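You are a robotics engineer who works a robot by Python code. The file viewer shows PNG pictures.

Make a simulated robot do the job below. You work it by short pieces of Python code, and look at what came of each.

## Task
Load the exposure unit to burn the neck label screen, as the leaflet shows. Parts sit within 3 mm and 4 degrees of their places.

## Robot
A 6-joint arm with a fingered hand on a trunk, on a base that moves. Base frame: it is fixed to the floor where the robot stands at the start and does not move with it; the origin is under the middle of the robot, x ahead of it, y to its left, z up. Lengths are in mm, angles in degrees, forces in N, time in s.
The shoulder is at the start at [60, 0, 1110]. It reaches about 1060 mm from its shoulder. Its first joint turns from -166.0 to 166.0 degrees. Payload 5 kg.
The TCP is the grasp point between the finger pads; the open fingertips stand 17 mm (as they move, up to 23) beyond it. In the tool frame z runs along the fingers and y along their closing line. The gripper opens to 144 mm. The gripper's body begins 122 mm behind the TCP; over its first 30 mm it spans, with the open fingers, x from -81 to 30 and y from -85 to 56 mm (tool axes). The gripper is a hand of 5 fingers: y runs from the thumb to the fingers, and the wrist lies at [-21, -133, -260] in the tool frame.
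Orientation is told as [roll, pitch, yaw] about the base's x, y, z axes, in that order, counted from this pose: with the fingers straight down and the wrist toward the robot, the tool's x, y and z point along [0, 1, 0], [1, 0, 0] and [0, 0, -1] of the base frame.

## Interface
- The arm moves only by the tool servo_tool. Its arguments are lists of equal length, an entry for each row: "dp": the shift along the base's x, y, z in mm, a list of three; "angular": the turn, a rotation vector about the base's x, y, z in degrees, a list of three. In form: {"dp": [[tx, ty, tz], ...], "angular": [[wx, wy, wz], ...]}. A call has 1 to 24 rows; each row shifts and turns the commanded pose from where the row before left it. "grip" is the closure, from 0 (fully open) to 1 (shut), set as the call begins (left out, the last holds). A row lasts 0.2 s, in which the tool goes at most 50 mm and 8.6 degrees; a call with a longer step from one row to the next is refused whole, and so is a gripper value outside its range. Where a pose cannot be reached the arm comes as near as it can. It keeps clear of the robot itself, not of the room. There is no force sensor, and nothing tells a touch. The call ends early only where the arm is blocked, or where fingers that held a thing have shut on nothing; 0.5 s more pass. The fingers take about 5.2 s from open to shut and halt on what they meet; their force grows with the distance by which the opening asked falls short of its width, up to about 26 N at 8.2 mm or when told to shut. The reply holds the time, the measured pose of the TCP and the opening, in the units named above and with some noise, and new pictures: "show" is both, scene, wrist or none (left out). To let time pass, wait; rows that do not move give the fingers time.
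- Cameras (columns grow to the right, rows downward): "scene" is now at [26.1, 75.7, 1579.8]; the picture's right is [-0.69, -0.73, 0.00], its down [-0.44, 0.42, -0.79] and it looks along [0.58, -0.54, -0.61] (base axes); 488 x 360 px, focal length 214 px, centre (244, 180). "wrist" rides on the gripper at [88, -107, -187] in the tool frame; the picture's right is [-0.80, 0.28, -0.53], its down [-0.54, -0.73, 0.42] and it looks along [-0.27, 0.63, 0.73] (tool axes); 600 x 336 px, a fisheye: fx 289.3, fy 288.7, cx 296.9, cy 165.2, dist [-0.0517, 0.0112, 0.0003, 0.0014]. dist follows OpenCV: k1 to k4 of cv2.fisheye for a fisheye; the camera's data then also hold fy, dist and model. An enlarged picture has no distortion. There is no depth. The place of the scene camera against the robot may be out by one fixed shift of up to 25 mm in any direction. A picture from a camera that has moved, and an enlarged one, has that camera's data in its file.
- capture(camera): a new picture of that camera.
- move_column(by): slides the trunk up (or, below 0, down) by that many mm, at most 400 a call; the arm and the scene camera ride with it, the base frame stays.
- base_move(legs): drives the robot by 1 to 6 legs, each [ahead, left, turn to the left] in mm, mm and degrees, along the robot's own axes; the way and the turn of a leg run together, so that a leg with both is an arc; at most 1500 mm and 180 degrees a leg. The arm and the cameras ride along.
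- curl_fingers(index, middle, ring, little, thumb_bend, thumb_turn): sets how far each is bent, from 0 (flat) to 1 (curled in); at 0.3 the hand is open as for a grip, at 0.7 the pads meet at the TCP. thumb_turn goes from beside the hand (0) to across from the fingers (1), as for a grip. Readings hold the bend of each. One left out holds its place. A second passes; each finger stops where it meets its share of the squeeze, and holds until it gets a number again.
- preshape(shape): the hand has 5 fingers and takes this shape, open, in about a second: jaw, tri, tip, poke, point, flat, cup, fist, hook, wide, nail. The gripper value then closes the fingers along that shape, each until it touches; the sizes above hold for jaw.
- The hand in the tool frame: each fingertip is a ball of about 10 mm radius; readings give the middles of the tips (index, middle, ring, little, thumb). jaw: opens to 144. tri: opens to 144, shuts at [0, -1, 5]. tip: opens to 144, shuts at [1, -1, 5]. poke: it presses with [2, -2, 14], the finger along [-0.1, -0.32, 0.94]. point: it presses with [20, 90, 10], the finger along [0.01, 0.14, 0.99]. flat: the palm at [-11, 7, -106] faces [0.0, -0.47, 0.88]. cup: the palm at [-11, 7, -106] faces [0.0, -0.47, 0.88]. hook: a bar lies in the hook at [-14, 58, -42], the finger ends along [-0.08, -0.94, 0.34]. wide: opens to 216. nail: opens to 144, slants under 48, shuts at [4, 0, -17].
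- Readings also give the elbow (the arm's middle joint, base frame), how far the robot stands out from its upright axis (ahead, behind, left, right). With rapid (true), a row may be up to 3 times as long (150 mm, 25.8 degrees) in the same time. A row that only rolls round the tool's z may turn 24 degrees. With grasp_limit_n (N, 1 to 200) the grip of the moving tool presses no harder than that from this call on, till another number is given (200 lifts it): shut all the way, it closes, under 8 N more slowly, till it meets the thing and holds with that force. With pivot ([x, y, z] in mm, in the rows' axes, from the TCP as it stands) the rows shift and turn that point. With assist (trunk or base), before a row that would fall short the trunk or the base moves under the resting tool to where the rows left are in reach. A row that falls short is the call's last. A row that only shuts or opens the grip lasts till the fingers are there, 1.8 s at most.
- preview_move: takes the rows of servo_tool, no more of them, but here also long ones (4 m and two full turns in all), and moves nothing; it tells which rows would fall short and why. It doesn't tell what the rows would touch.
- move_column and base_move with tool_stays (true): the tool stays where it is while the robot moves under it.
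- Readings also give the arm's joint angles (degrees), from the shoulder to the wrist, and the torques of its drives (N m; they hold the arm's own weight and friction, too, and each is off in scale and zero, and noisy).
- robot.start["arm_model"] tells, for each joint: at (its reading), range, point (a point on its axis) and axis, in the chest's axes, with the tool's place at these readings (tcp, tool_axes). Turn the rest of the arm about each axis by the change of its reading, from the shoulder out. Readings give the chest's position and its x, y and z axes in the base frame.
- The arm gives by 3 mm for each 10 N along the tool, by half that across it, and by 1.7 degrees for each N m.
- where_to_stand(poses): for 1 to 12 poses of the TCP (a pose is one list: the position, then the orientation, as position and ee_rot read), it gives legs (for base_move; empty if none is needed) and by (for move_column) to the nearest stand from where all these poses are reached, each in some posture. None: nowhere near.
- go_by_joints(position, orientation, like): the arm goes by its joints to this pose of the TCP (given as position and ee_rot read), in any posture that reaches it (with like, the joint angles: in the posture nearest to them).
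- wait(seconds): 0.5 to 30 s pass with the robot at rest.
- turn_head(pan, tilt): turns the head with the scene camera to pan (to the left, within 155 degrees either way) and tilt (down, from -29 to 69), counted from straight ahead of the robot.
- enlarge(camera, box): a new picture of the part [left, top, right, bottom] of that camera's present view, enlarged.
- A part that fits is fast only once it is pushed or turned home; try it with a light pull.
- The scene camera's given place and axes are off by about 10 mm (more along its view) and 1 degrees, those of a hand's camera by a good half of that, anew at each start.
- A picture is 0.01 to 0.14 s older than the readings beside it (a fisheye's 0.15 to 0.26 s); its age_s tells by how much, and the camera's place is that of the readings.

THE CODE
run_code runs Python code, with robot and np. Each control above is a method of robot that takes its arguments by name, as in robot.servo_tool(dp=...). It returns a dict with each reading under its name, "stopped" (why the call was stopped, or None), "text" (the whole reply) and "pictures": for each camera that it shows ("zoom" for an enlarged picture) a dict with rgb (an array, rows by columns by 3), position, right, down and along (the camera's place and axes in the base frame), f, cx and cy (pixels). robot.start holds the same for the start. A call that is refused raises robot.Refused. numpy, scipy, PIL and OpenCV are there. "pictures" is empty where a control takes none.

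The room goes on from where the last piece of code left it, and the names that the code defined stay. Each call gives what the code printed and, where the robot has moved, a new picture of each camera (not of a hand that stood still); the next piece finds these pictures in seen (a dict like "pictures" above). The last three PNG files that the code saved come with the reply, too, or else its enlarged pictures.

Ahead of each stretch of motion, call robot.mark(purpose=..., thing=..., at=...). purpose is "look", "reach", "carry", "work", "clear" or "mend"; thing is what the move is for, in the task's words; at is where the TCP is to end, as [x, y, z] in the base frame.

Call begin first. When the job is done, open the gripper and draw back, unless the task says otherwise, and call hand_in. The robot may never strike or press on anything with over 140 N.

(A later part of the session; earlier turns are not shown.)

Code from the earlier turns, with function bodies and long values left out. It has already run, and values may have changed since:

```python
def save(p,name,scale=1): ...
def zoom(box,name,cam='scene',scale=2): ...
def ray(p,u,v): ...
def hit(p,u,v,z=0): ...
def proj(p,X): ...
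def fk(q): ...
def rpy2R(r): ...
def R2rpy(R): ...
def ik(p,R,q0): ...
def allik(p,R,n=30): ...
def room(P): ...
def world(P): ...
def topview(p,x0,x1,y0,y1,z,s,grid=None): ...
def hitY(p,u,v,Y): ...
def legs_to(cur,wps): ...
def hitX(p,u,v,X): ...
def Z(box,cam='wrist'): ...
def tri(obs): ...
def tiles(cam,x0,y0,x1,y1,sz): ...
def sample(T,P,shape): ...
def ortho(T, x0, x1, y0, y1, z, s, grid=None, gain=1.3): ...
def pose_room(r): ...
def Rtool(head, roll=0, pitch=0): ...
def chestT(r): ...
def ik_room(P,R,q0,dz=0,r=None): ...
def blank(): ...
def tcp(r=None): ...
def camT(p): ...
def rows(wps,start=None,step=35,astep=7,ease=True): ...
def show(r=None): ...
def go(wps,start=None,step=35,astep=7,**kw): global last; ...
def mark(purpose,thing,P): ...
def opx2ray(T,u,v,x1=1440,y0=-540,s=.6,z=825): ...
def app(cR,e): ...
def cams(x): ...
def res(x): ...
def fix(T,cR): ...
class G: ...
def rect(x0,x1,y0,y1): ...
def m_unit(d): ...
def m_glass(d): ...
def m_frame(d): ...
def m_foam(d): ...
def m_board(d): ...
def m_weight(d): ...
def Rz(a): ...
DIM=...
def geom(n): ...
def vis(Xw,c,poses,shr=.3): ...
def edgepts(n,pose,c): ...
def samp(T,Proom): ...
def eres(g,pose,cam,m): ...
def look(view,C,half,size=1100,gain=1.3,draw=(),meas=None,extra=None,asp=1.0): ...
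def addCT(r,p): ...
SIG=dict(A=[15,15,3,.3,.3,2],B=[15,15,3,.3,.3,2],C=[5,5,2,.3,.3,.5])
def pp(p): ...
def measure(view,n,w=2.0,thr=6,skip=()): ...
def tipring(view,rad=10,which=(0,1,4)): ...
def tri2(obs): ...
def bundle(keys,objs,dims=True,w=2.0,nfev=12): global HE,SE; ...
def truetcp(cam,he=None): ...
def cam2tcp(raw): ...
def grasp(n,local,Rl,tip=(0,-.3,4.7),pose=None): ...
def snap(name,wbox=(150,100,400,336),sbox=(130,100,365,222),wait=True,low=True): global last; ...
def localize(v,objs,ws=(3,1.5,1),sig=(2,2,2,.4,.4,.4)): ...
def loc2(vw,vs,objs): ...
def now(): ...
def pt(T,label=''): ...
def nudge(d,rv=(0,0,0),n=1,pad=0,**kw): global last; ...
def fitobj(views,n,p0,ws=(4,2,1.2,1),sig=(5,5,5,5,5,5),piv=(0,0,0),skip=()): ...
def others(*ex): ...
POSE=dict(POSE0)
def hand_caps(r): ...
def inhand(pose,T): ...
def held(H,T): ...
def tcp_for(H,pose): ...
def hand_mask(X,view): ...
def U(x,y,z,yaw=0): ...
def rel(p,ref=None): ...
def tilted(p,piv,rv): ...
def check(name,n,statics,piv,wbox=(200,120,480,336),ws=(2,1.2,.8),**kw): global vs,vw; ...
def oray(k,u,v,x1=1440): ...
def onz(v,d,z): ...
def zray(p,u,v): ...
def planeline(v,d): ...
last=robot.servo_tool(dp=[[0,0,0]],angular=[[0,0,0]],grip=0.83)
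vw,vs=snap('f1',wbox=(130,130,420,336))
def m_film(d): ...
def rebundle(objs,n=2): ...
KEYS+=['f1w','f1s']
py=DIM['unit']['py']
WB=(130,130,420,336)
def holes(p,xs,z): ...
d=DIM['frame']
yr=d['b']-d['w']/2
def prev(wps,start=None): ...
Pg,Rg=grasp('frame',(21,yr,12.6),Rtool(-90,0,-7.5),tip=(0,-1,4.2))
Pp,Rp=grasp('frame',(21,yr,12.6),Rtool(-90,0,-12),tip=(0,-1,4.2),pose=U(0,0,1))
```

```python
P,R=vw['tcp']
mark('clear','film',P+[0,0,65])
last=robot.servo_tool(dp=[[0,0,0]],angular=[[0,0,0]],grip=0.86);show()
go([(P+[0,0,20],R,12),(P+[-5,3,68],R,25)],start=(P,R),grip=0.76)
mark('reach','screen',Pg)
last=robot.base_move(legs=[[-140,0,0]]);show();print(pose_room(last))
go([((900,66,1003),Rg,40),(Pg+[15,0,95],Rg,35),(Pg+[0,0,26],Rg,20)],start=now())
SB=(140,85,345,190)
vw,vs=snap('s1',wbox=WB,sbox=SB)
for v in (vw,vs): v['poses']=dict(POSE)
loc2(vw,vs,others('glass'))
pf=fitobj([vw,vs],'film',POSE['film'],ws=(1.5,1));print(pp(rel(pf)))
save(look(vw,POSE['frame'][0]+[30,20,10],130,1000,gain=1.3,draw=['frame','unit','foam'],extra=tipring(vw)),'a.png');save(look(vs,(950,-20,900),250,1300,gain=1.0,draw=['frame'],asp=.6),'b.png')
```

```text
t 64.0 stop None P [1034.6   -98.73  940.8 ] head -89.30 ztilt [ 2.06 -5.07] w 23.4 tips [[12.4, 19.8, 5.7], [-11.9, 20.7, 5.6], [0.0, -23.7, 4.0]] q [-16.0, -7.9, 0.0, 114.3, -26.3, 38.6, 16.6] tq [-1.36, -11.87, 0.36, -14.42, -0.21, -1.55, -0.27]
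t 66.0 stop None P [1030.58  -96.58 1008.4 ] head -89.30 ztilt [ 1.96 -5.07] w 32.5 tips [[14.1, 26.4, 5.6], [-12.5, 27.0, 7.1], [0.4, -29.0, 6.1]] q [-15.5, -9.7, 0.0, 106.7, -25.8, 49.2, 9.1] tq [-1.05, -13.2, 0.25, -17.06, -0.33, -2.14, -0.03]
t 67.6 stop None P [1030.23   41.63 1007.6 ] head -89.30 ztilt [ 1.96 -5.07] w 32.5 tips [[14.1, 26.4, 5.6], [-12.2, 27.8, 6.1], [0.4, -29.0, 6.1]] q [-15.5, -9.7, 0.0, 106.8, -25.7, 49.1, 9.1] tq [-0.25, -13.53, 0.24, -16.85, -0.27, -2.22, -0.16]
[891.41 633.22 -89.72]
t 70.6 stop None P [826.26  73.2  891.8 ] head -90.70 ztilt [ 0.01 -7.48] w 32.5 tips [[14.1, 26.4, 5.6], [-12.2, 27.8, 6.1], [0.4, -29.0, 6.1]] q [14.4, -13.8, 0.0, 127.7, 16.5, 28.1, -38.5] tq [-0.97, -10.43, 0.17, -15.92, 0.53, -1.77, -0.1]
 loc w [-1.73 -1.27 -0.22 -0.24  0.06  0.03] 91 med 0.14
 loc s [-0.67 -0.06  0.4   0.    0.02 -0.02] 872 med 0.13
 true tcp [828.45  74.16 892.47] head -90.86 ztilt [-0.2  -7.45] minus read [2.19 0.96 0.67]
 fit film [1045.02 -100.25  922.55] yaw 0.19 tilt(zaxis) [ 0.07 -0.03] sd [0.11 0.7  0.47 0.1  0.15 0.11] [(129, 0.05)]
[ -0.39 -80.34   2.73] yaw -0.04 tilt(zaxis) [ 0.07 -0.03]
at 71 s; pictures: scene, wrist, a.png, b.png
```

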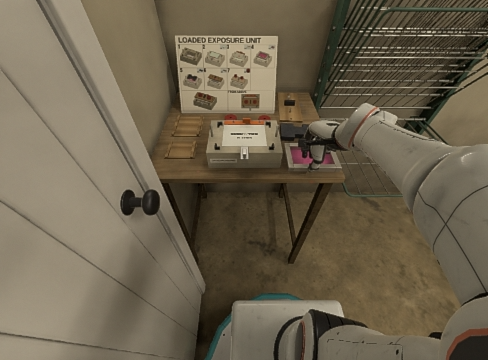

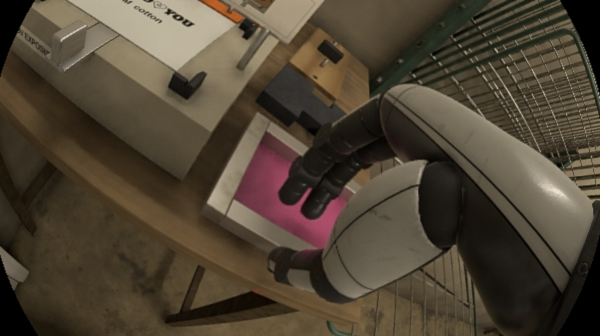

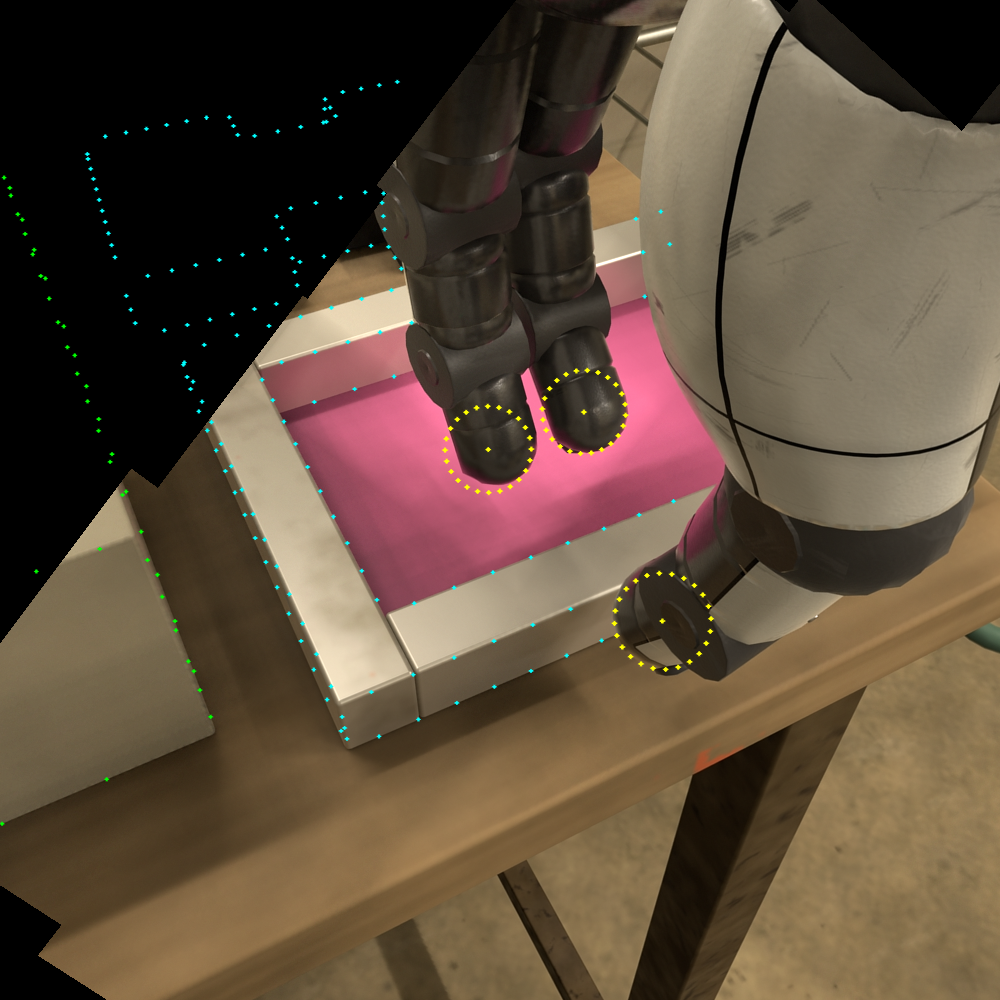

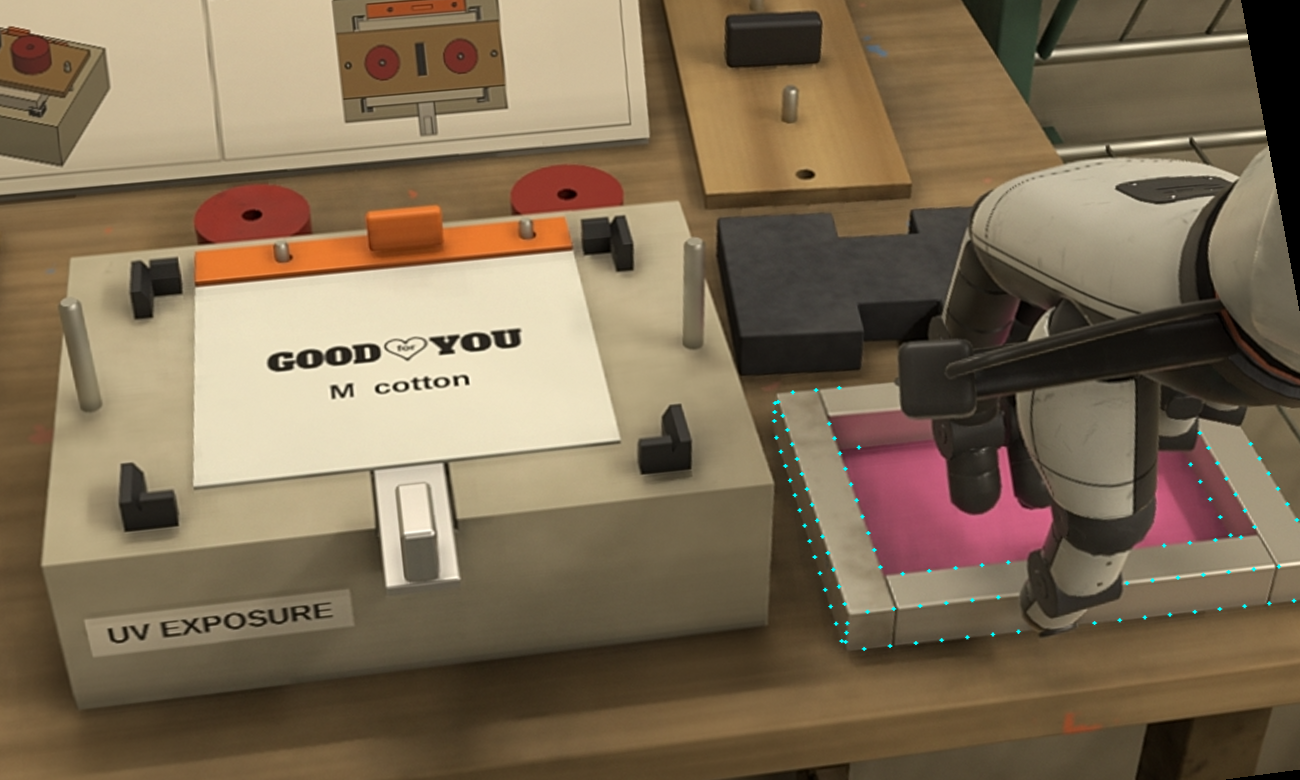

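```python
WB=(90,10,420,336)
vw,vs=snap('s1',wbox=WB,sbox=SB,wait=False)
for v in (vw,vs): v['poses']=dict(POSE);v['use']=others('glass','film')
loc2(vw,vs,others('glass','film'))
KEYS+=['s1w','s1s'];SIG['s1w']=[2,2,1,.1,.1,.2];SIG['s1s']=[2,2,.5,.1,.1,.2]
for k in ('D','F','g1w','g7w','f1w'): SIG[k]=[.6,.6,.6,.07,.07,.07]
rebundle(others('glass','film'));print({k:round(v,2) for k,v in DIM['frame'].items()},DIM['unit']['W'],{k:round(v,2) for k,v in DIM['foam'].items()})
POSE['film']=U(-0.3,-py,3.3);POSE['glass']=U(0.3,-0.7,0)
Pg,Rg=grasp('frame',(22,yr,12.8),Rtool(-90,0,-7.5),tip=(0,-1,4.4));pt((Pg,Rg),'goal');pt(vw['tcp'],'is')
go([(Pg+[0,0,.3],Rg,13)],start=vw['tcp']);pt(now(),'now');blank()
```

```text
loc w [-1.2  -0.55  0.24 -0.11 -0.04  0.05] 484 med 0.10
 loc s [-0.49 -0.27  0.34 -0.    0.01 -0.  ] 734 med 0.09
 true tcp [828.08  73.88 892.06] head -90.75 ztilt [-0.07 -7.5 ] minus read [1.82 0.68 0.26]
[-2.05 -0.67  7.05 -0.28  0.59 -0.25] {'A': array([-0.41,  1.06,  0.47,  0.13,  0.02,  0.04]), 'B': array([-7.75, 10.06, -0.25,  0.1 ,  0.01,  1.46]), 'D': array([-0.18, -0.05,  0.1 , -0.02, -0.01, -0.03]), 'F': array([ 0.43, -0.01, -0.23, -0.1 , -0.07,  0.09]), 'g1w': array([-0.17, -0.15,  0.26, -0.01,  0.  , -0.01]), 'g7w': array([-0.07, -0.21,  0.35,  0.05,  0.02, -0.03]), 'f1w': array([-0.11,  0.39, -0.33,  0.03, -0.02, -0.03]), 's1w': array([ 1.22, -0.27, -0.51,  0.08, -0.02, -0.06])}
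unit [1045.15  -19.76  920.1 ] yaw 0.24 tilt(zaxis) [0. 0.]
frame [804.89  18.65 851.2 ] yaw -0.70 tilt(zaxis) [0. 0.]
foam [ 826.04 -124.85  850.88] yaw -4.95 tilt(zaxis) [0. 0.]
board [ 831.89 -337.36  859.18] yaw 86.01 tilt(zaxis) [0. 0.]
w1 [1101.47 -203.81  850.43] yaw 9.03 tilt(zaxis) [0. 0.]
w2 [ 958.96 -197.51  850.33] yaw 10.90 tilt(zaxis) [0. 0.]
{'a': 89.55, 'b': 64.53, 'h': 18.77, 'w': 17.38, 'mz': 0.72} 124.48569259700936 {'a': 70.81, 'b': 45.9, 'h': 21.02, 'n': 18.34, 'w': 25.76}
goal [827.57  73.83 868.49] head -90.70 ztilt [-0.09 -7.48]
is [828.08  73.84 892.18] head -90.74 ztilt [-0.09 -7.52]
t 71.9 stop None P [824.98  74.6  871.5 ] head -90.70 ztilt [ 0.11 -7.38] w 33.2 tips [[14.1, 26.4, 5.6], [-12.2, 27.8, 6.1], [0.4, -29.0, 6.1]] q [14.8, -12.4, 0.0, 129.5, 21.0, 25.0, -41.8] tq [-0.75, -8.4, 0.26, -14.53, 0.3, -1.64, -0.18]
now [823.78  73.9  872.28] head -90.80 ztilt [ 0.   -7.46]
at 72 s; pictures: scene, wrist, a.png
```

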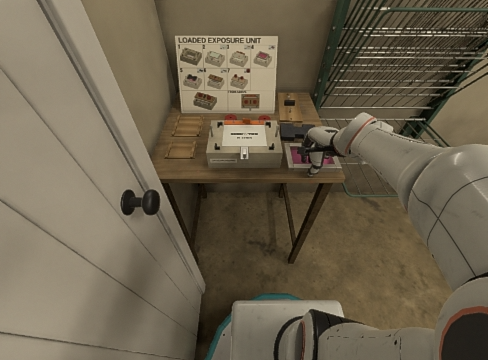

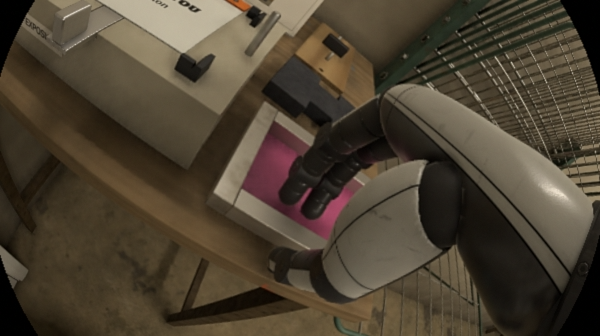

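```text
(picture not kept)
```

```python
vw,vs=snap('s2',wbox=WB,sbox=SB)
for v in (vw,vs): v['poses']=dict(POSE)
loc2(vw,vs,others('glass','film'));show();pt(now())
P,R=vw['tcp']
for i in (0,1,4): print(i,(P+R@np.array(last['fingertips'][i])-POSE['frame'][0])@POSE['frame'][1])
save(np.hstack([look(vw,P+[0,0,-8],55,750,gain=1.5,extra=tipring(vw)),look(vs,P+[0,0,-8],55,750,gain=1.2,extra=tipring(vs))]),'a.png')
```

```text
loc w [-1.51 -0.25 -2.07 -0.    0.03 -0.09] 454 med 0.09
 loc s [-0.35 -0.3   0.23 -0.   -0.    0.  ] 741 med 0.09
 true tcp [826.14  74.6  871.85] head -90.82 ztilt [ 0.01 -7.36] minus read [ 0.43  1.64 -0.55]
t 72.4 stop None P [825.71  72.96 872.4 ] head -90.90 ztilt [ 0.09 -7.28] w 35.9 tips [[14.1, 26.4, 5.6], [-12.2, 27.8, 6.1], [0.0, -29.6, 3.6]] q [14.8, -12.4, 0.0, 129.5, 20.9, 25.1, -41.7] tq [-0.72, -9.49, 0.38, -14.51, 0.46, -1.84, -0.2]
 [824.38  73.03 871.14] head -90.87 ztilt [ 0.09 -7.37]
0 [34.62 29.28 18.51]
1 [ 8.32 27.87 18.15]
4 [20.63 85.09 13.28]
at 72 s; pictures: scene, wrist, a.png
```

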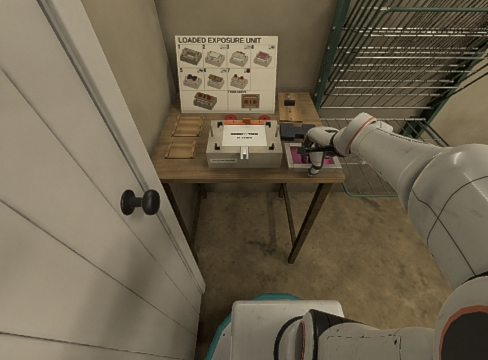

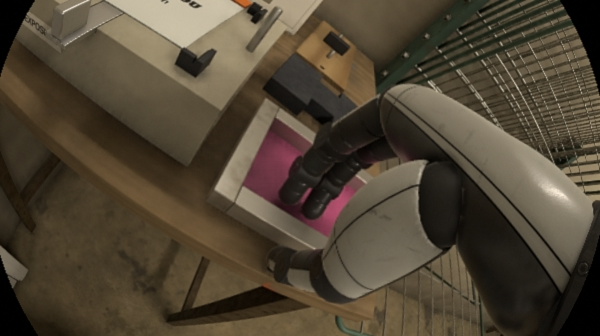

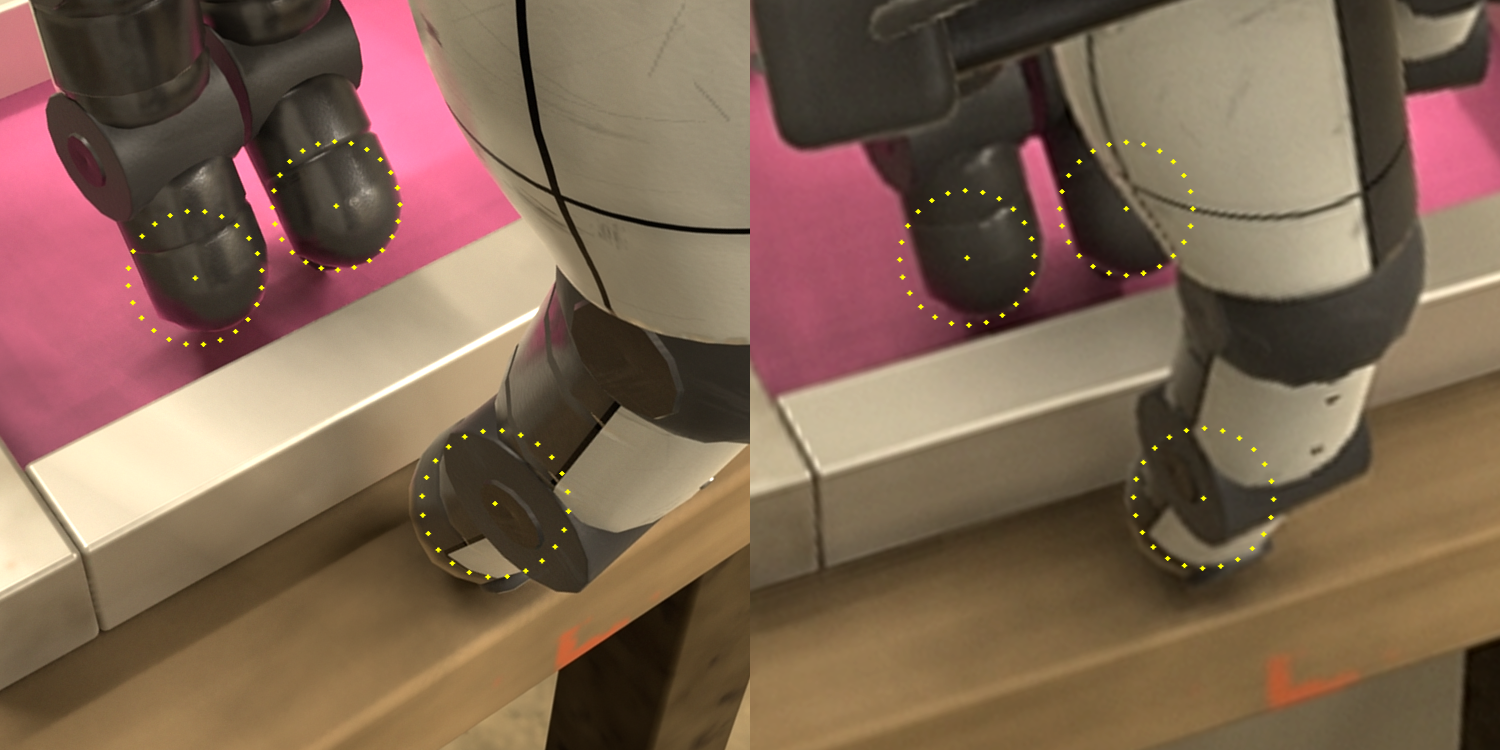

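```python
nudge((1.2,-0.6,-2.3),rv=(1.5,0,0),n=1,pad=5,grip=1.0)
H=inhand(POSE['frame'],now())
def check(name,n,statics,piv,wbox=None,ws=(2,1.2,.8),p0=None,wait=True,**kw):
    global vw,vs
    vw,vs=snap(name,wbox=wbox or WB,sbox=SB,wait=wait)
    for v in (vw,vs): v['poses']=dict(POSE);v['poses'][n]=p0 or held(H,v['tcp'])
    loc2(vw,vs,statics);p0=p0 or held(H,vw['tcp']);print(' predicted rel',pp(rel(p0)))
    p=fitobj([vw,vs],n,p0,ws=ws,piv=piv,**kw);print(' rel',pp(rel(p)))
    P,R=vw['tcp'];print(' tips',[((P+R@np.array(last['fingertips'][i])-p[0])@p[1]).round(1).tolist() for i in (0,1,4)]);show()
    return p
pr=check('s3','frame',others('film','glass','frame'),(22,56,13),ws=(4,2,1),p0=POSE['frame']);print(pp(POSE['frame']))
P,R=vw['tcp']
save(np.hstack([look(vw,P+[0,0,-8],75,750,gain=1.5,draw=['frame'],extra=tipring(vw)),look(vs,P+[0,0,-8],75,750,gain=1.2,draw=['frame'],extra=tipring(vs))]),'a.png')
```

```text
t 74.0 stop None P [826.72  73.4  869.  ] head -90.80 ztilt [ 0.12 -5.69] w 12.2 tips [[12.2, 13.1, 5.3], [-12.7, 12.6, 5.3], [0.6, -19.5, 4.3]] q [14.2, -11.4, 0.0, 128.2, 16.9, 26.7, -38.3] tq [-1.22, -9.85, 0.2, -13.99, 0.49, -1.77, -0.11]
now [826.25  73.63 869.14] head -90.80 ztilt [ 0.01 -5.83]
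 loc w [-0.88 -0.96 -0.87 -0.08  0.01 -0.03] 361 med 0.08
 loc s [-0.3  -0.25  0.23 -0.   -0.01  0.  ] 645 med 0.09
 true tcp [827.56  73.98 869.64] head -90.81 ztilt [-0.04 -5.81] minus read [0.71 0.63 0.64]
 predicted rel [-240.1    39.42  -68.9 ] yaw -0.94 tilt(zaxis) [0. 0.]
 fit frame [805.    21.01 851.03] yaw -0.52 tilt(zaxis) [-0.19  0.06] sd [0.16 0.33 0.41 0.12 0.14 0.1 ] [(74, 0.18), (90, 0.13)]
 rel [-239.98   41.78  -69.07] yaw -0.76 tilt(zaxis) [-0.19  0.06]
 tips [[34.3, 39.5, 14.6], [9.4, 40.1, 14.6], [22.8, 72.1, 12.4]]
t 74.5 stop None P [826.85  73.35 869.  ] head -90.80 ztilt [ 0.12 -5.79] w 11.9 tips [[12.2, 13.1, 5.3], [-12.7, 12.6, 5.3], [0.6, -19.5, 4.3]] q [14.2, -11.5, 0.0, 128.2, 17.0, 26.6, -38.4] tq [-0.73, -9.41, 0.53, -13.96, 0.47, -1.64, -0.25]
[804.89  18.65 851.2 ] yaw -0.70 tilt(zaxis) [0. 0.]
at 74 s; pictures: scene, wrist, a.png
```

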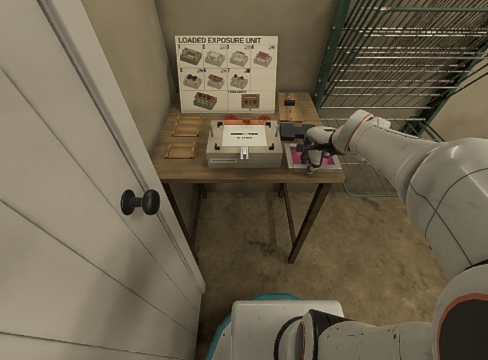

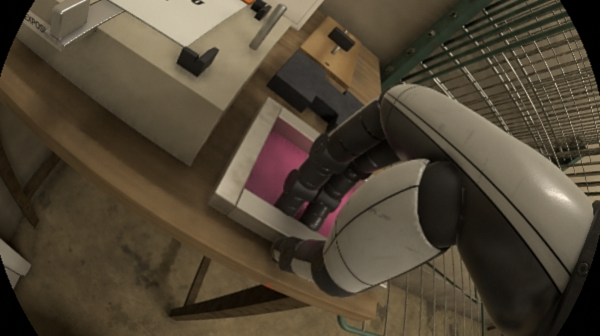

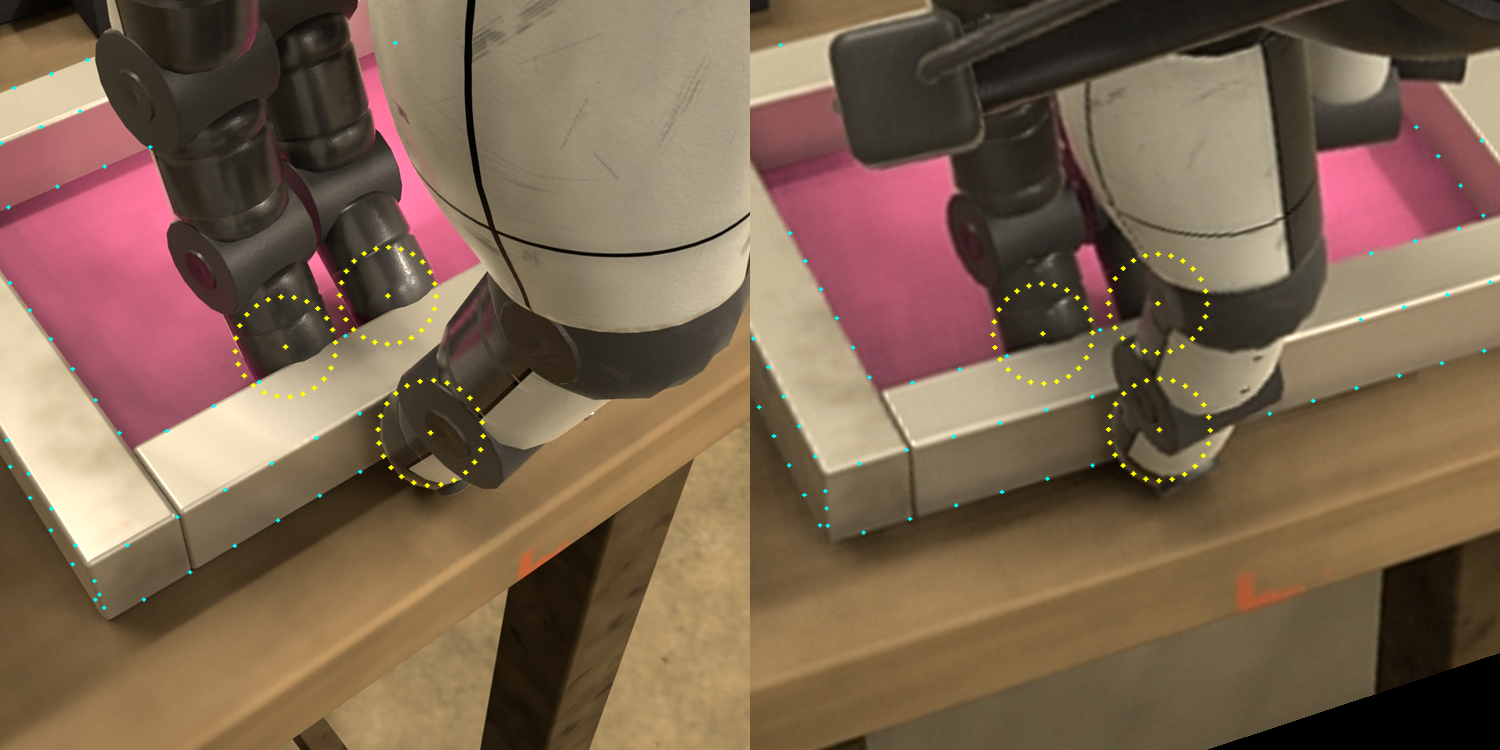

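```python
H=inhand(pr,vw['tcp'])
mark('carry','screen',tcp_for(H,U(0,0,1))[0])
P,R=vw['tcp']
go([(P+[0,0,12],R,5),(P+[0,0,50],R,14)],start=(P,R))
pr=check('s4','frame',others('film','glass','frame'),(22,56,13),ws=(8,5,3,2,1))
def best(n,piv,rvs,ws=(3,2,1)):
    res=[]
    for rv in rvs:
        p=fitobj([vw,vs],n,tilted(held(H,vw['tcp']),piv,rv),ws=ws,piv=piv);g=geom(n)
        res.append((sum((np.abs(eres(g,p,v['cam'],v['M'][n]))<.35).sum() for v in (vw,vs)),p))
    print([r[0] for r in res]);p=max(res,key=lambda r:r[0])[1];return fitobj([vw,vs],n,p,ws=(1,),piv=piv)
pr=best('frame',(22,56,13),[(0,0,0),(3,-1,0),(6,-2,0),(9,-2,0)])
save(np.hstack([look(vw,pr[0]+[30,0,0],110,750,gain=1.3,draw=['frame']),look(vs,pr[0],110,750,gain=1.1,draw=['frame'])]),'a.png')
```

```text
t 76.2 stop None P [827.35  74.45 917.7 ] head -90.80 ztilt [ 0.22 -5.69] w 12.3 tips [[12.2, 13.1, 5.3], [-13.0, 13.9, 4.8], [-1.1, -19.8, 3.5]] q [14.2, -14.1, 0.0, 123.6, 9.5, 34.6, -34.5] tq [-1.41, -12.39, 0.71, -17.77, 0.53, -1.95, -0.03]
 loc w [-1.67 -0.45 -0.81 -0.    0.05 -0.07] 447 med 0.06
 loc s [-0.33 -0.33  0.11 -0.01 -0.01  0.  ] 600 med 0.08
 true tcp [828.37  74.38 917.3 ] head -90.87 ztilt [ 0.07 -5.71] minus read [ 0.89 -0.02 -0.7 ]
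 predicted rel [-239.18   42.23  -21.55] yaw -0.80 tilt(zaxis) [-0.31 -0.03]
 fit frame [806.08  21.55 897.03] yaw -0.48 tilt(zaxis) [-1.21 -1.24] sd [0.15 0.3  0.35 0.11 0.12 0.09] [(73, 0.12), (91, 0.13)]
 rel [-238.9    42.31  -23.08] yaw -0.72 tilt(zaxis) [-1.22 -1.23]
 tips [[34.3, 39.7, 14.8], [9.1, 39.1, 15.8], [21.2, 72.7, 12.8]]
t 76.7 stop None P [827.48  74.4  918.  ] head -90.80 ztilt [ 0.22 -5.69] w 12.3 tips [[12.2, 13.1, 5.3], [-13.0, 13.9, 4.8], [-1.1, -19.8, 3.5]] q [14.2, -14.1, 0.0, 123.6, 9.5, 34.7, -34.4] tq [-0.47, -12.02, -0.07, -16.91, 0.61, -2.05, -0.2]
 fit frame [806.08  21.55 897.03] yaw -0.48 tilt(zaxis) [-1.21 -1.24] sd [0.15 0.3  0.35 0.11 0.12 0.09] [(73, 0.12), (91, 0.13)]
 fit frame [806.08  21.56 897.03] yaw -0.48 tilt(zaxis) [-1.21 -1.24] sd [0.15 0.3  0.35 0.11 0.12 0.09] [(73, 0.12), (91, 0.13)]
 fit frame [806.08  21.56 897.04] yaw -0.49 tilt(zaxis) [-1.21 -1.24] sd [0.15 0.3  0.35 0.11 0.12 0.09] [(73, 0.12), (92, 0.13)]
 fit frame [805.76  27.05 893.35] yaw -1.53 tilt(zaxis) [-1.6  -7.65] sd [0.2  0.57 0.59 0.14 0.17 0.12] [(59, 0.27), (60, 0.3)]
[np.int64(160), np.int64(160), np.int64(161), np.int64(74)]
 fit frame [806.09  21.56 897.04] yaw -0.47 tilt(zaxis) [-1.22 -1.24] sd [0.15 0.3  0.35 0.11 0.12 0.09] [(74, 0.12), (91, 0.13)]
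at 77 s; pictures: scene, wrist, a.png
```

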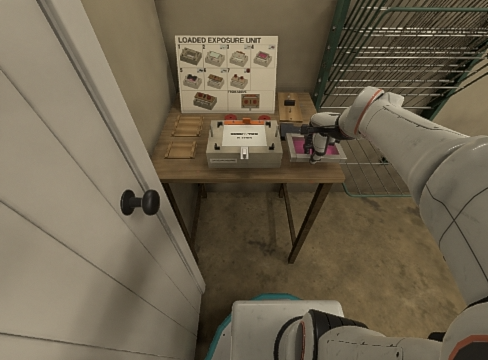

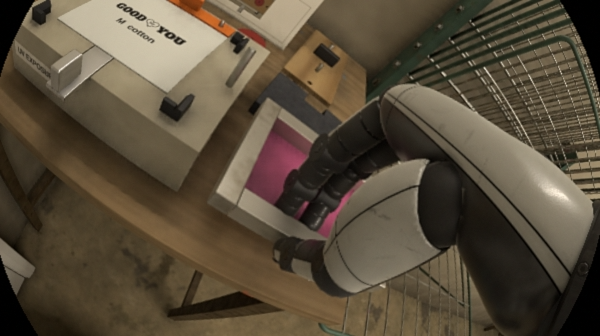

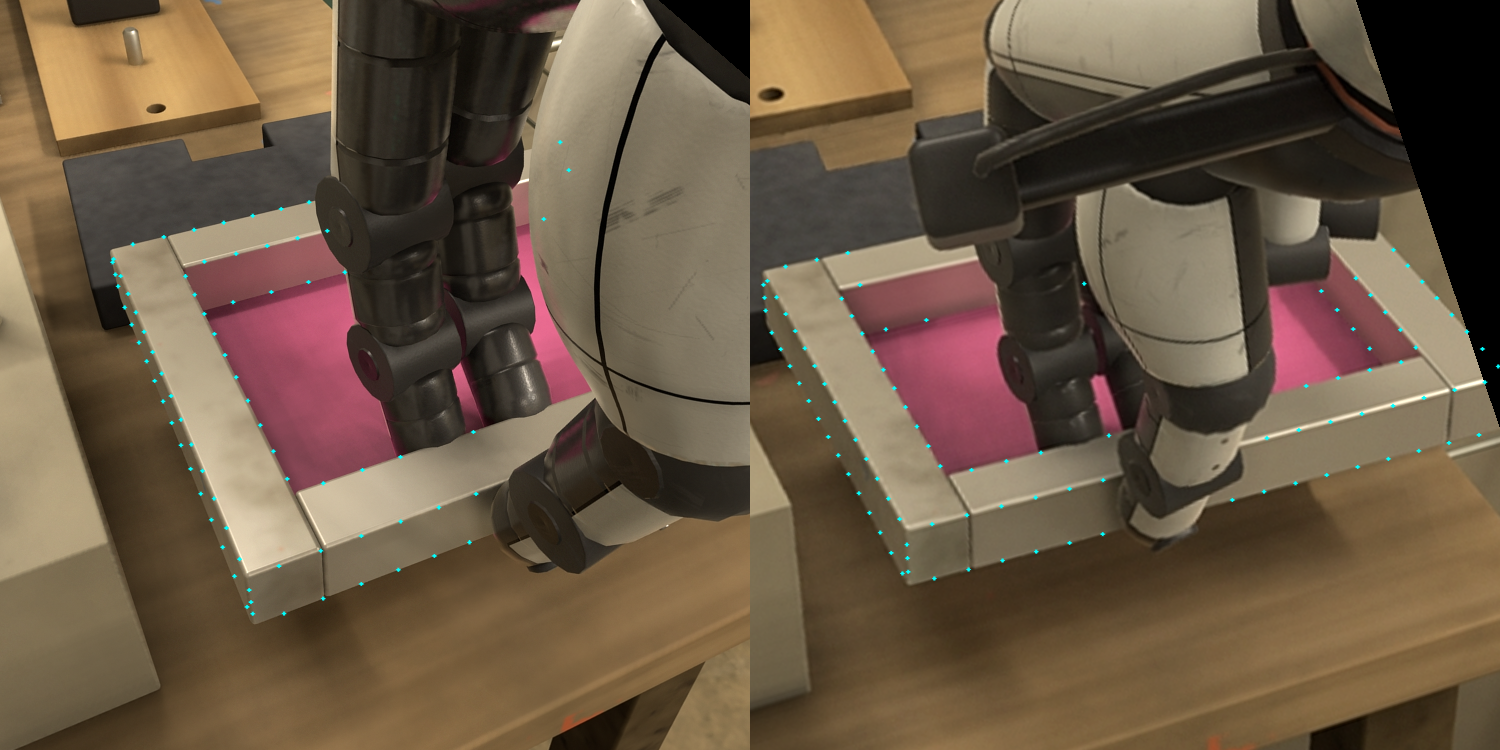

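```python
H=inhand(pr,vw['tcp']);Pp,Rp=tcp_for(H,U(0,0,1));pt((Pp,Rp),'place')
P,R=vw['tcp']
go([(P+[2,-4,65],Rp,25),(P+[25,-10,90],Rp,35),(Pp+[-30,4,68],Rp,38),(Pp+[-6,1,62],Rp,26),(Pp+[0,0,42],Rp,22),(Pp+[0,0,19],Rp,12)],start=(P,R))
ST=['unit','foam','board','w1','w2']
pr=check('s5','frame',ST,(22,56,13),ws=(3,2,1,.8))
save(look(vw,pr[0]+[30,0,0],130,1000,gain=1.3,draw=['frame','unit']),'a.png');save(look(vs,pr[0],135,1100,gain=1.0,draw=['frame'],asp=.65),'b.png')
```

```text
place [1067.19   33.76  939.74] head -90.04 ztilt [-1.06 -6.96]
t 80.3 stop None P [1066.45   33.56  958.3 ] head -89.90 ztilt [-1.19 -7.28] w 11.7 tips [[12.2, 13.1, 5.3], [-12.2, 12.9, 4.9], [-1.1, -19.8, 3.5]] q [-22.6, -6.3, 0.0, 110.8, -39.6, 43.3, 28.2] tq [-0.36, -15.12, 0.27, -17.02, -0.68, -2.38, -0.15]
 loc w [-0.58  1.16  0.24  0.02  0.07 -0.12] 183 med 0.05
 loc s [-0.   -0.46  0.12 -0.01 -0.03  0.01] 210 med 0.11
 true tcp [1066.45   33.21  959.2 ] head -89.95 ztilt [-1.38 -7.32] minus read [ 0.05 -0.22  1.  ]
 predicted rel [-0.81 -0.69 20.93] yaw 0.05 tilt(zaxis) [0.33 0.37]
 fit frame [1045.03  -20.68  941.43] yaw 0.39 tilt(zaxis) [1.08 0.4 ] sd [0.13 0.3  0.32 0.12 0.13 0.1 ] [(65, 0.1), (82, 0.21)]
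 rel [-0.12 -0.92 21.33] yaw 0.15 tilt(zaxis) [1.09 0.4 ]
 tips [[34.3, 39.1, 14.2], [9.1, 40.3, 15.3], [20.5, 72.9, 12.7]]
t 80.8 stop None P [1066.4    33.43  958.2 ] head -89.90 ztilt [-1.29 -7.28] w 11.3 tips [[13.0, 13.8, 6.0], [-12.2, 12.9, 4.9], [-1.1, -19.8, 3.5]] q [-22.6, -6.3, 0.0, 110.8, -39.6, 43.3, 28.2] tq [-0.39, -15.22, 0.6, -17.35, -0.72, -2.2, -0.1]
at 81 s; pictures: scene, wrist, a.png, b.png
```

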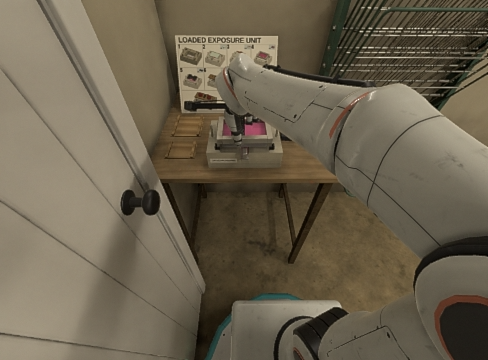

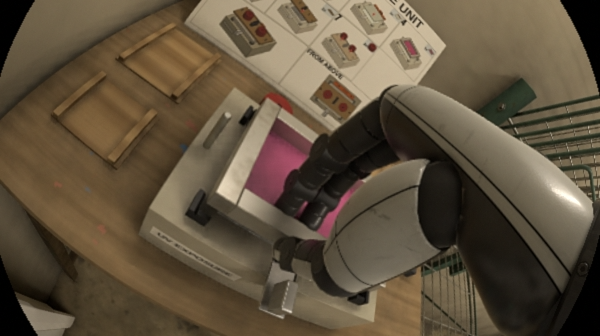

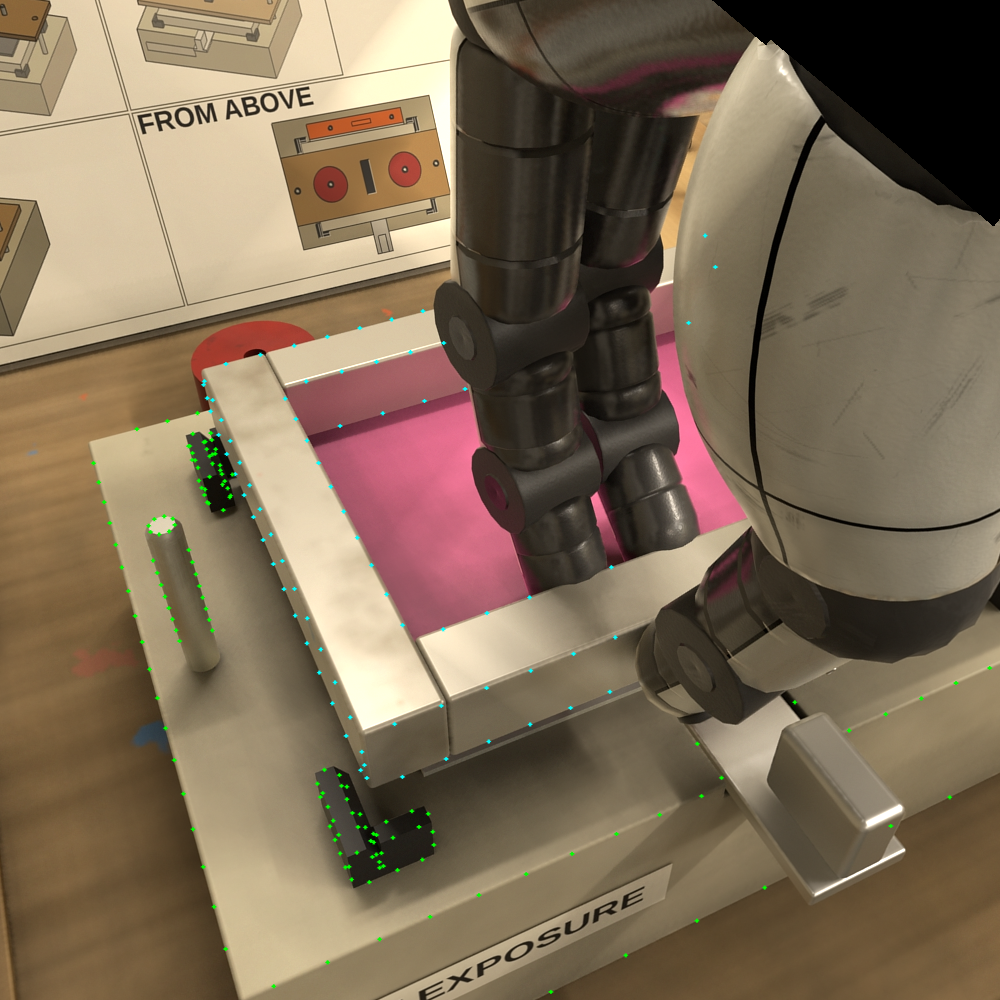

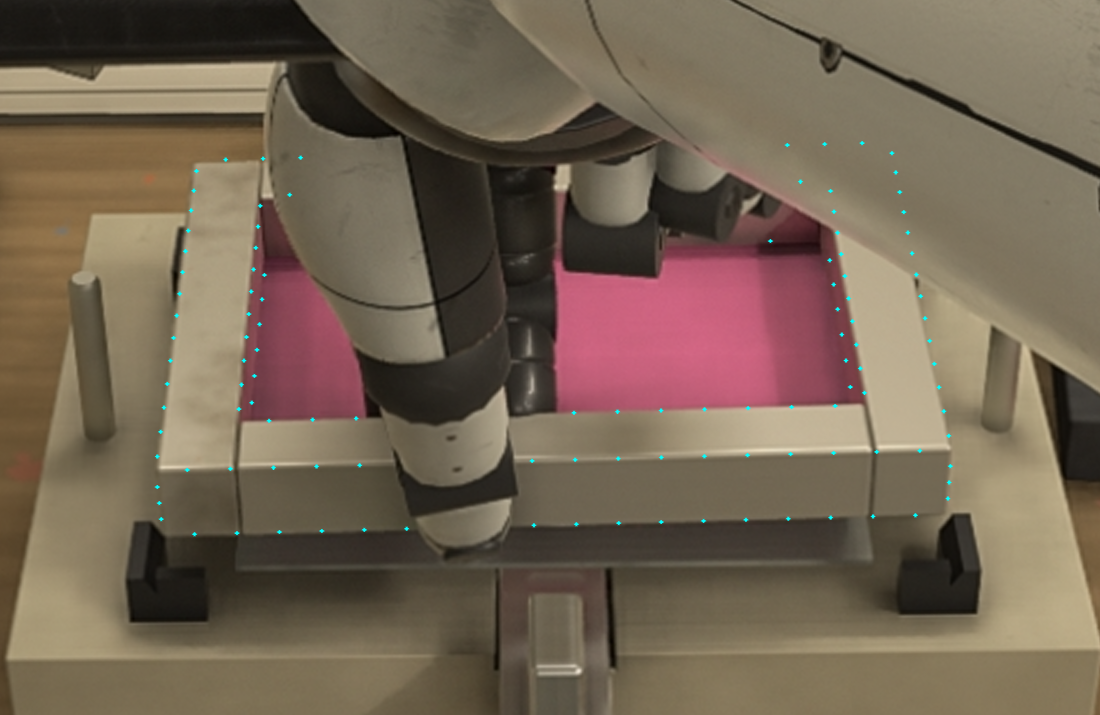

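```python
H=inhand(pr,vw['tcp'])
go([tcp_for(H,U(0.1,0.1,16)),tcp_for(H,U(0.1,0.1,1.4))],start=vw['tcp'],step=3.5,astep=1)
pr=check('s6','frame',ST,(22,56,13),ws=(3,2,1,.8))
save(look(vw,pr[0]+[30,0,0],130,1000,gain=1.3,draw=['frame']),'a.png');save(look(vs,pr[0],135,1100,gain=1.0,asp=.65),'b.png')
```

```text
t 82.6 stop None P [1066.67   33.55  941.8 ] head -90.10 ztilt [-0.11 -6.88] w 11.3 tips [[13.0, 13.8, 6.0], [-12.2, 12.9, 4.9], [0.0, -20.2, 4.2]] q [-21.9, -5.9, 0.0, 112.9, -38.3, 40.1, 29.6] tq [-0.06, -14.01, 0.57, -16.87, -0.58, -2.1, -0.11]
 loc w [-0.75  1.51 -0.82  0.02  0.08 -0.07] 209 med 0.05
 loc s [ 0.51 -0.87  0.27 -0.04 -0.07 -0.01] 200 med 0.11
 true tcp [1065.68   33.5   941.14] head -90.17 ztilt [-0.34 -6.92] minus read [-0.68 -0.03 -0.66]
 predicted rel [-0.64 -0.47  2.5 ] yaw 0.06 tilt(zaxis) [ 0.03 -0.01]
 fit frame [1045.13  -20.08  922.65] yaw 0.57 tilt(zaxis) [0.01 0.09] sd [0.15 0.31 0.34 0.14 0.15 0.11] [(68, 0.14), (88, 0.18)]
 rel [-0.02 -0.32  2.54] yaw 0.33 tilt(zaxis) [0.01 0.09]
 tips [[33.9, 38.7, 14.2], [10.1, 39.4, 14.7], [21.3, 72.9, 12.0]]
t 83.1 stop None P [1066.36   33.52  941.8 ] head -90.20 ztilt [-0.12 -6.88] w 11.2 tips [[13.0, 13.8, 6.0], [-10.8, 13.5, 5.6], [0.0, -20.2, 4.2]] q [-21.9, -5.9, 0.0, 112.8, -38.3, 40.2, 29.6] tq [-1.15, -13.49, 0.34, -16.74, -0.54, -2.13, -0.07]
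at 83 s; pictures: scene, wrist, a.png, b.png
```

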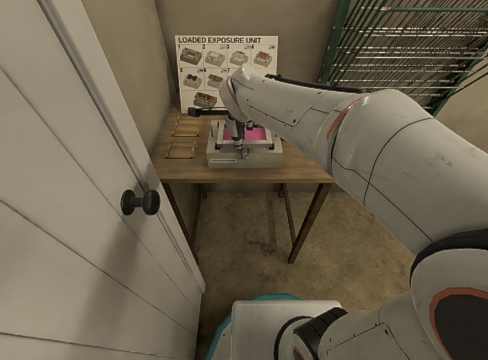

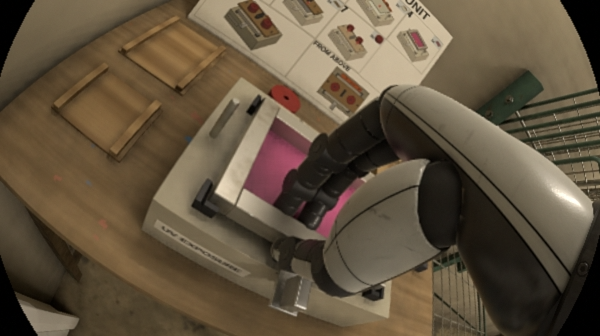

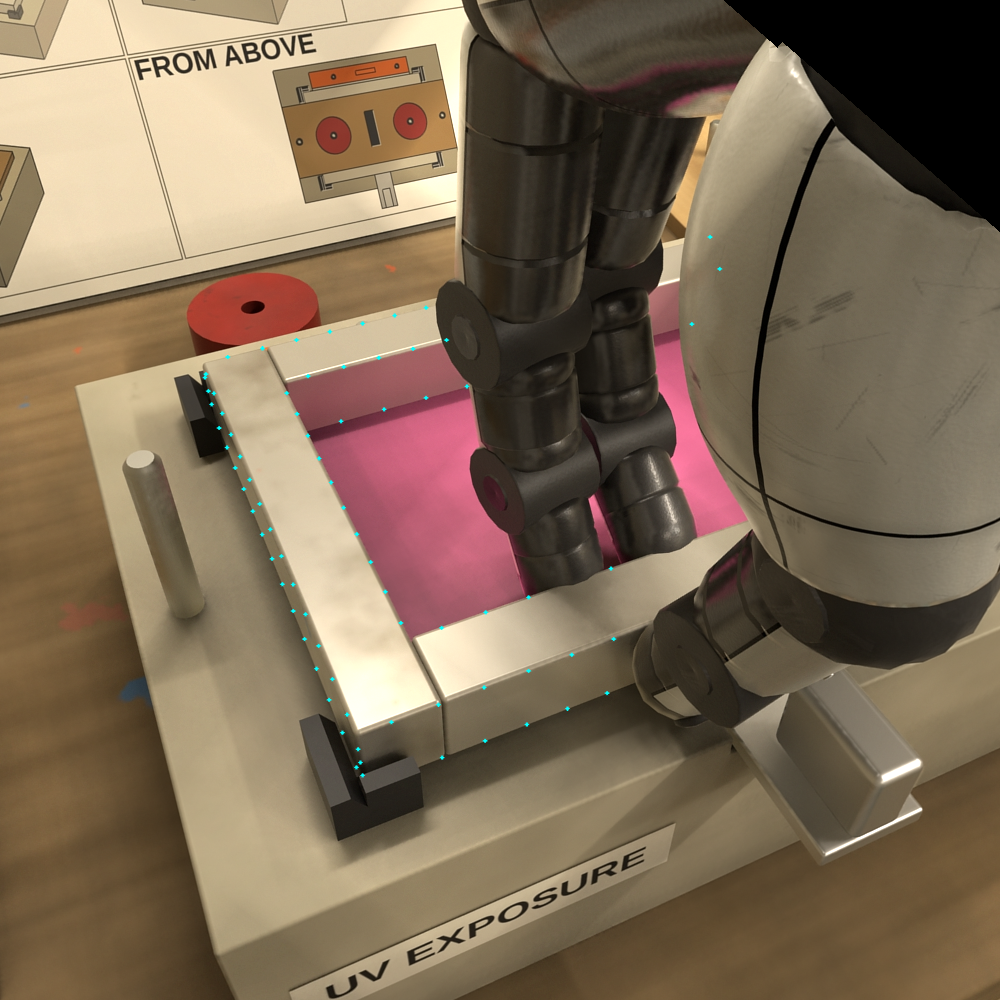

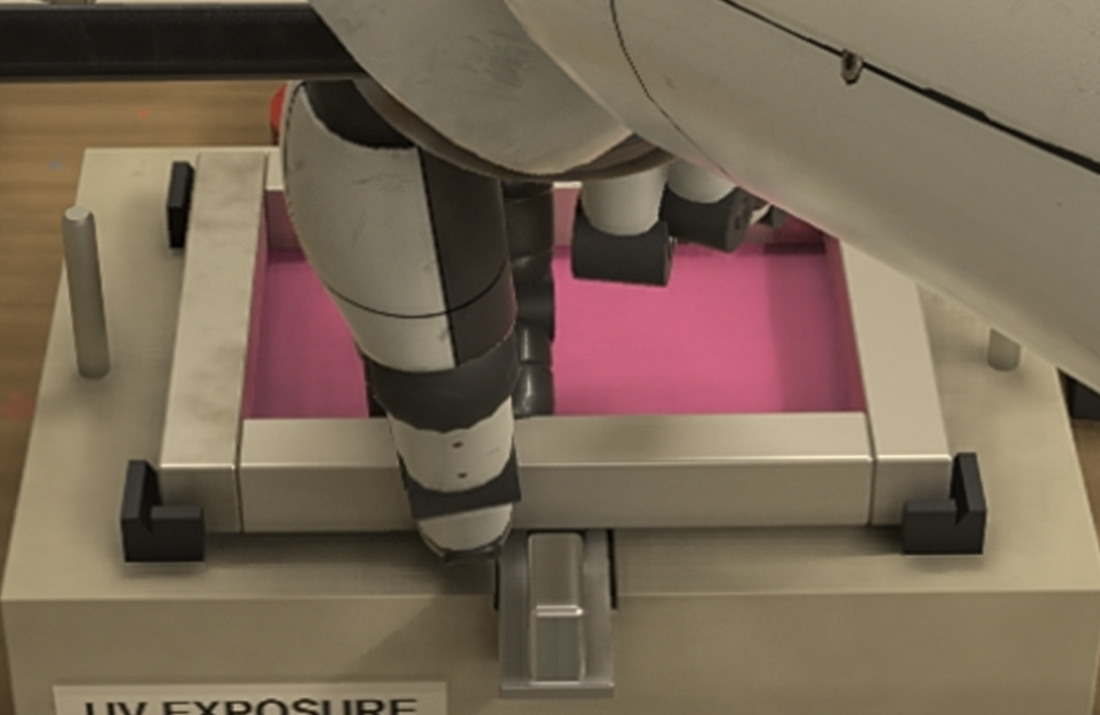

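```python
nudge((0,0.1,-1.1),rv=(0,0,-.15))
P,R=now()
mark('clear','screen',P+[0,0,65])
last=robot.servo_tool(dp=[[0,0,0]],angular=[[0,0,0]],grip=0.81);show()
go([(P+[0,0,20],R,10),(P+[-3,-5,72],R,26)],start=(P,R))
POSE['frame']=U(0,-0.2,1.1,.2)
Pg,Rg=grasp('foam',(0,0,17.0),Rtool(-90,0,-1.5),tip=(0.5,-1.5,4.6));pt((Pg,Rg),'goal')
mark('reach','foam pad',Pg)
last=robot.preshape(shape='tip');show();print(last['fingertips'])
go([((890,-95,1010),Rg,40),(Pg+[12,6,105],Rg,35),(Pg+[0,0,60],Rg,25),(Pg+[0,0,22],Rg,15)],start=(P+[-3,-5,72],R),grip=0.52)
vw,vs=snap('p1',wbox=WB,sbox=SB)
for v in (vw,vs): v['poses']=dict(POSE)
loc2(vw,vs,ST);show()
pr=fitobj([vw,vs],'frame',POSE['frame'],ws=(2,1));print(pp(rel(pr)))
P,R=vw['tcp']
save(look(vw,P+[10,0,-15],110,1000,gain=1.6,draw=['foam'],extra=tipring(vw,which=(0,4))),'a.png');save(look(vs,(950,-50,900),250,1300,gain=1.0,draw=['frame'],extra=tipring(vs,which=(0,4)),asp=.55),'b.png')
```

```text
t 83.6 stop None P [1066.86   33.86  941.7 ] head -90.20 ztilt [-0.12 -6.88] w 11.2 tips [[13.0, 13.8, 6.0], [-10.7, 14.7, 5.4], [0.0, -20.2, 4.2]] q [-22.0, -5.9, 0.0, 112.9, -38.4, 40.2, 29.8] tq [-2.14, -14.14, 0.41, -15.31, -0.37, -2.14, -0.05]
now [1066.     32.6   942.27] head -90.25 ztilt [-0.38 -6.97]
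t 85.1 stop None P [1066.55   33.83  941.3 ] head -90.00 ztilt [-0.2  -6.88] w 31.5 tips [[12.1, 24.3, 6.2], [-11.3, 22.7, 5.0], [-0.2, -28.2, 3.9]] q [-22.0, -5.8, 0.0, 112.9, -38.3, 40.2, 29.6] tq [-0.91, -13.04, 0.57, -14.19, -0.32, -1.56, -0.12]
t 86.6 stop None P [1062.18   28.16 1011.5 ] head -90.10 ztilt [-0.11 -6.98] w 26.1 tips [[12.1, 24.3, 6.2], [-11.3, 22.7, 5.0], [0.5, -25.3, 5.2]] q [-21.2, -6.6, 0.0, 103.7, -35.4, 50.4, 19.1] tq [-1.34, -14.0, 0.12, -17.12, -0.62, -2.18, -0.09]
goal [ 825.42 -126.18  872.52] head -94.95 ztilt [-0.13 -1.49]
t 87.5 stop None P [1062.18   28.16 1011.4 ] head -90.10 ztilt [-0.21 -6.98] w 131.6 tips [[0.9, 80.0, 3.8], [-13.3, -5.8, -62.5], [0.7, -81.2, 3.0]] q [-21.2, -6.6, 0.0, 103.8, -35.5, 50.4, 19.2] tq [-1.07, -14.62, 0.78, -16.98, -0.48, -2.19, -0.13]
[[0.9, 80.0, 3.8], [-13.3, -5.8, -62.5], [-35.3, -10.0, -79.3], [-50.9, -11.8, -88.5], [0.7, -81.2, 3.0]]
t 90.8 stop None P [ 824.11 -124.79  891.7 ] head -94.90 ztilt [ 0.29 -1.33] w 67.6 tips [[0.3, 45.2, 4.7], [-13.7, -6.5, -66.7], [-0.3, -45.5, 3.9]] q [8.2, 20.2, 0.0, 86.5, -6.8, 40.7, -15.7] tq [-0.35, -25.05, -0.02, -16.22, 0.35, -2.1, -0.08]
 loc w [-1.3   0.31 -1.2  -0.01 -0.   -0.1 ] 437 med 0.08
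 loc s [-0.38 -0.46  0.15 -0.01 -0.   -0.  ] 535 med 0.09
 true tcp [ 824.81 -124.15  890.63] head -94.93 ztilt [ 0.07 -1.36] minus read [ 0.84  0.6  -1.27]
t 91.3 stop None P [ 823.97 -124.74  891.9 ] head -94.90 ztilt [ 0.29 -1.33] w 67.6 tips [[0.3, 45.2, 4.7], [-13.7, -6.5, -66.7], [-0.3, -45.5, 3.9]] q [8.2, 20.2, 0.0, 86.6, -6.8, 40.7, -15.7] tq [-0.84, -24.15, 0.34, -16.6, 0.19, -1.93, -0.14]
 fit frame [1045.39  -19.64  922.75] yaw 0.48 tilt(zaxis) [-0.05 -0.1 ] sd [0.08 0.24 0.2  0.1  0.16 0.13] [(11, 0.05), (139, 0.16)]
[0.24 0.11 2.65] yaw 0.24 tilt(zaxis) [-0.05 -0.1 ]
at 91 s; pictures: scene, wrist, a.png, b.png
```

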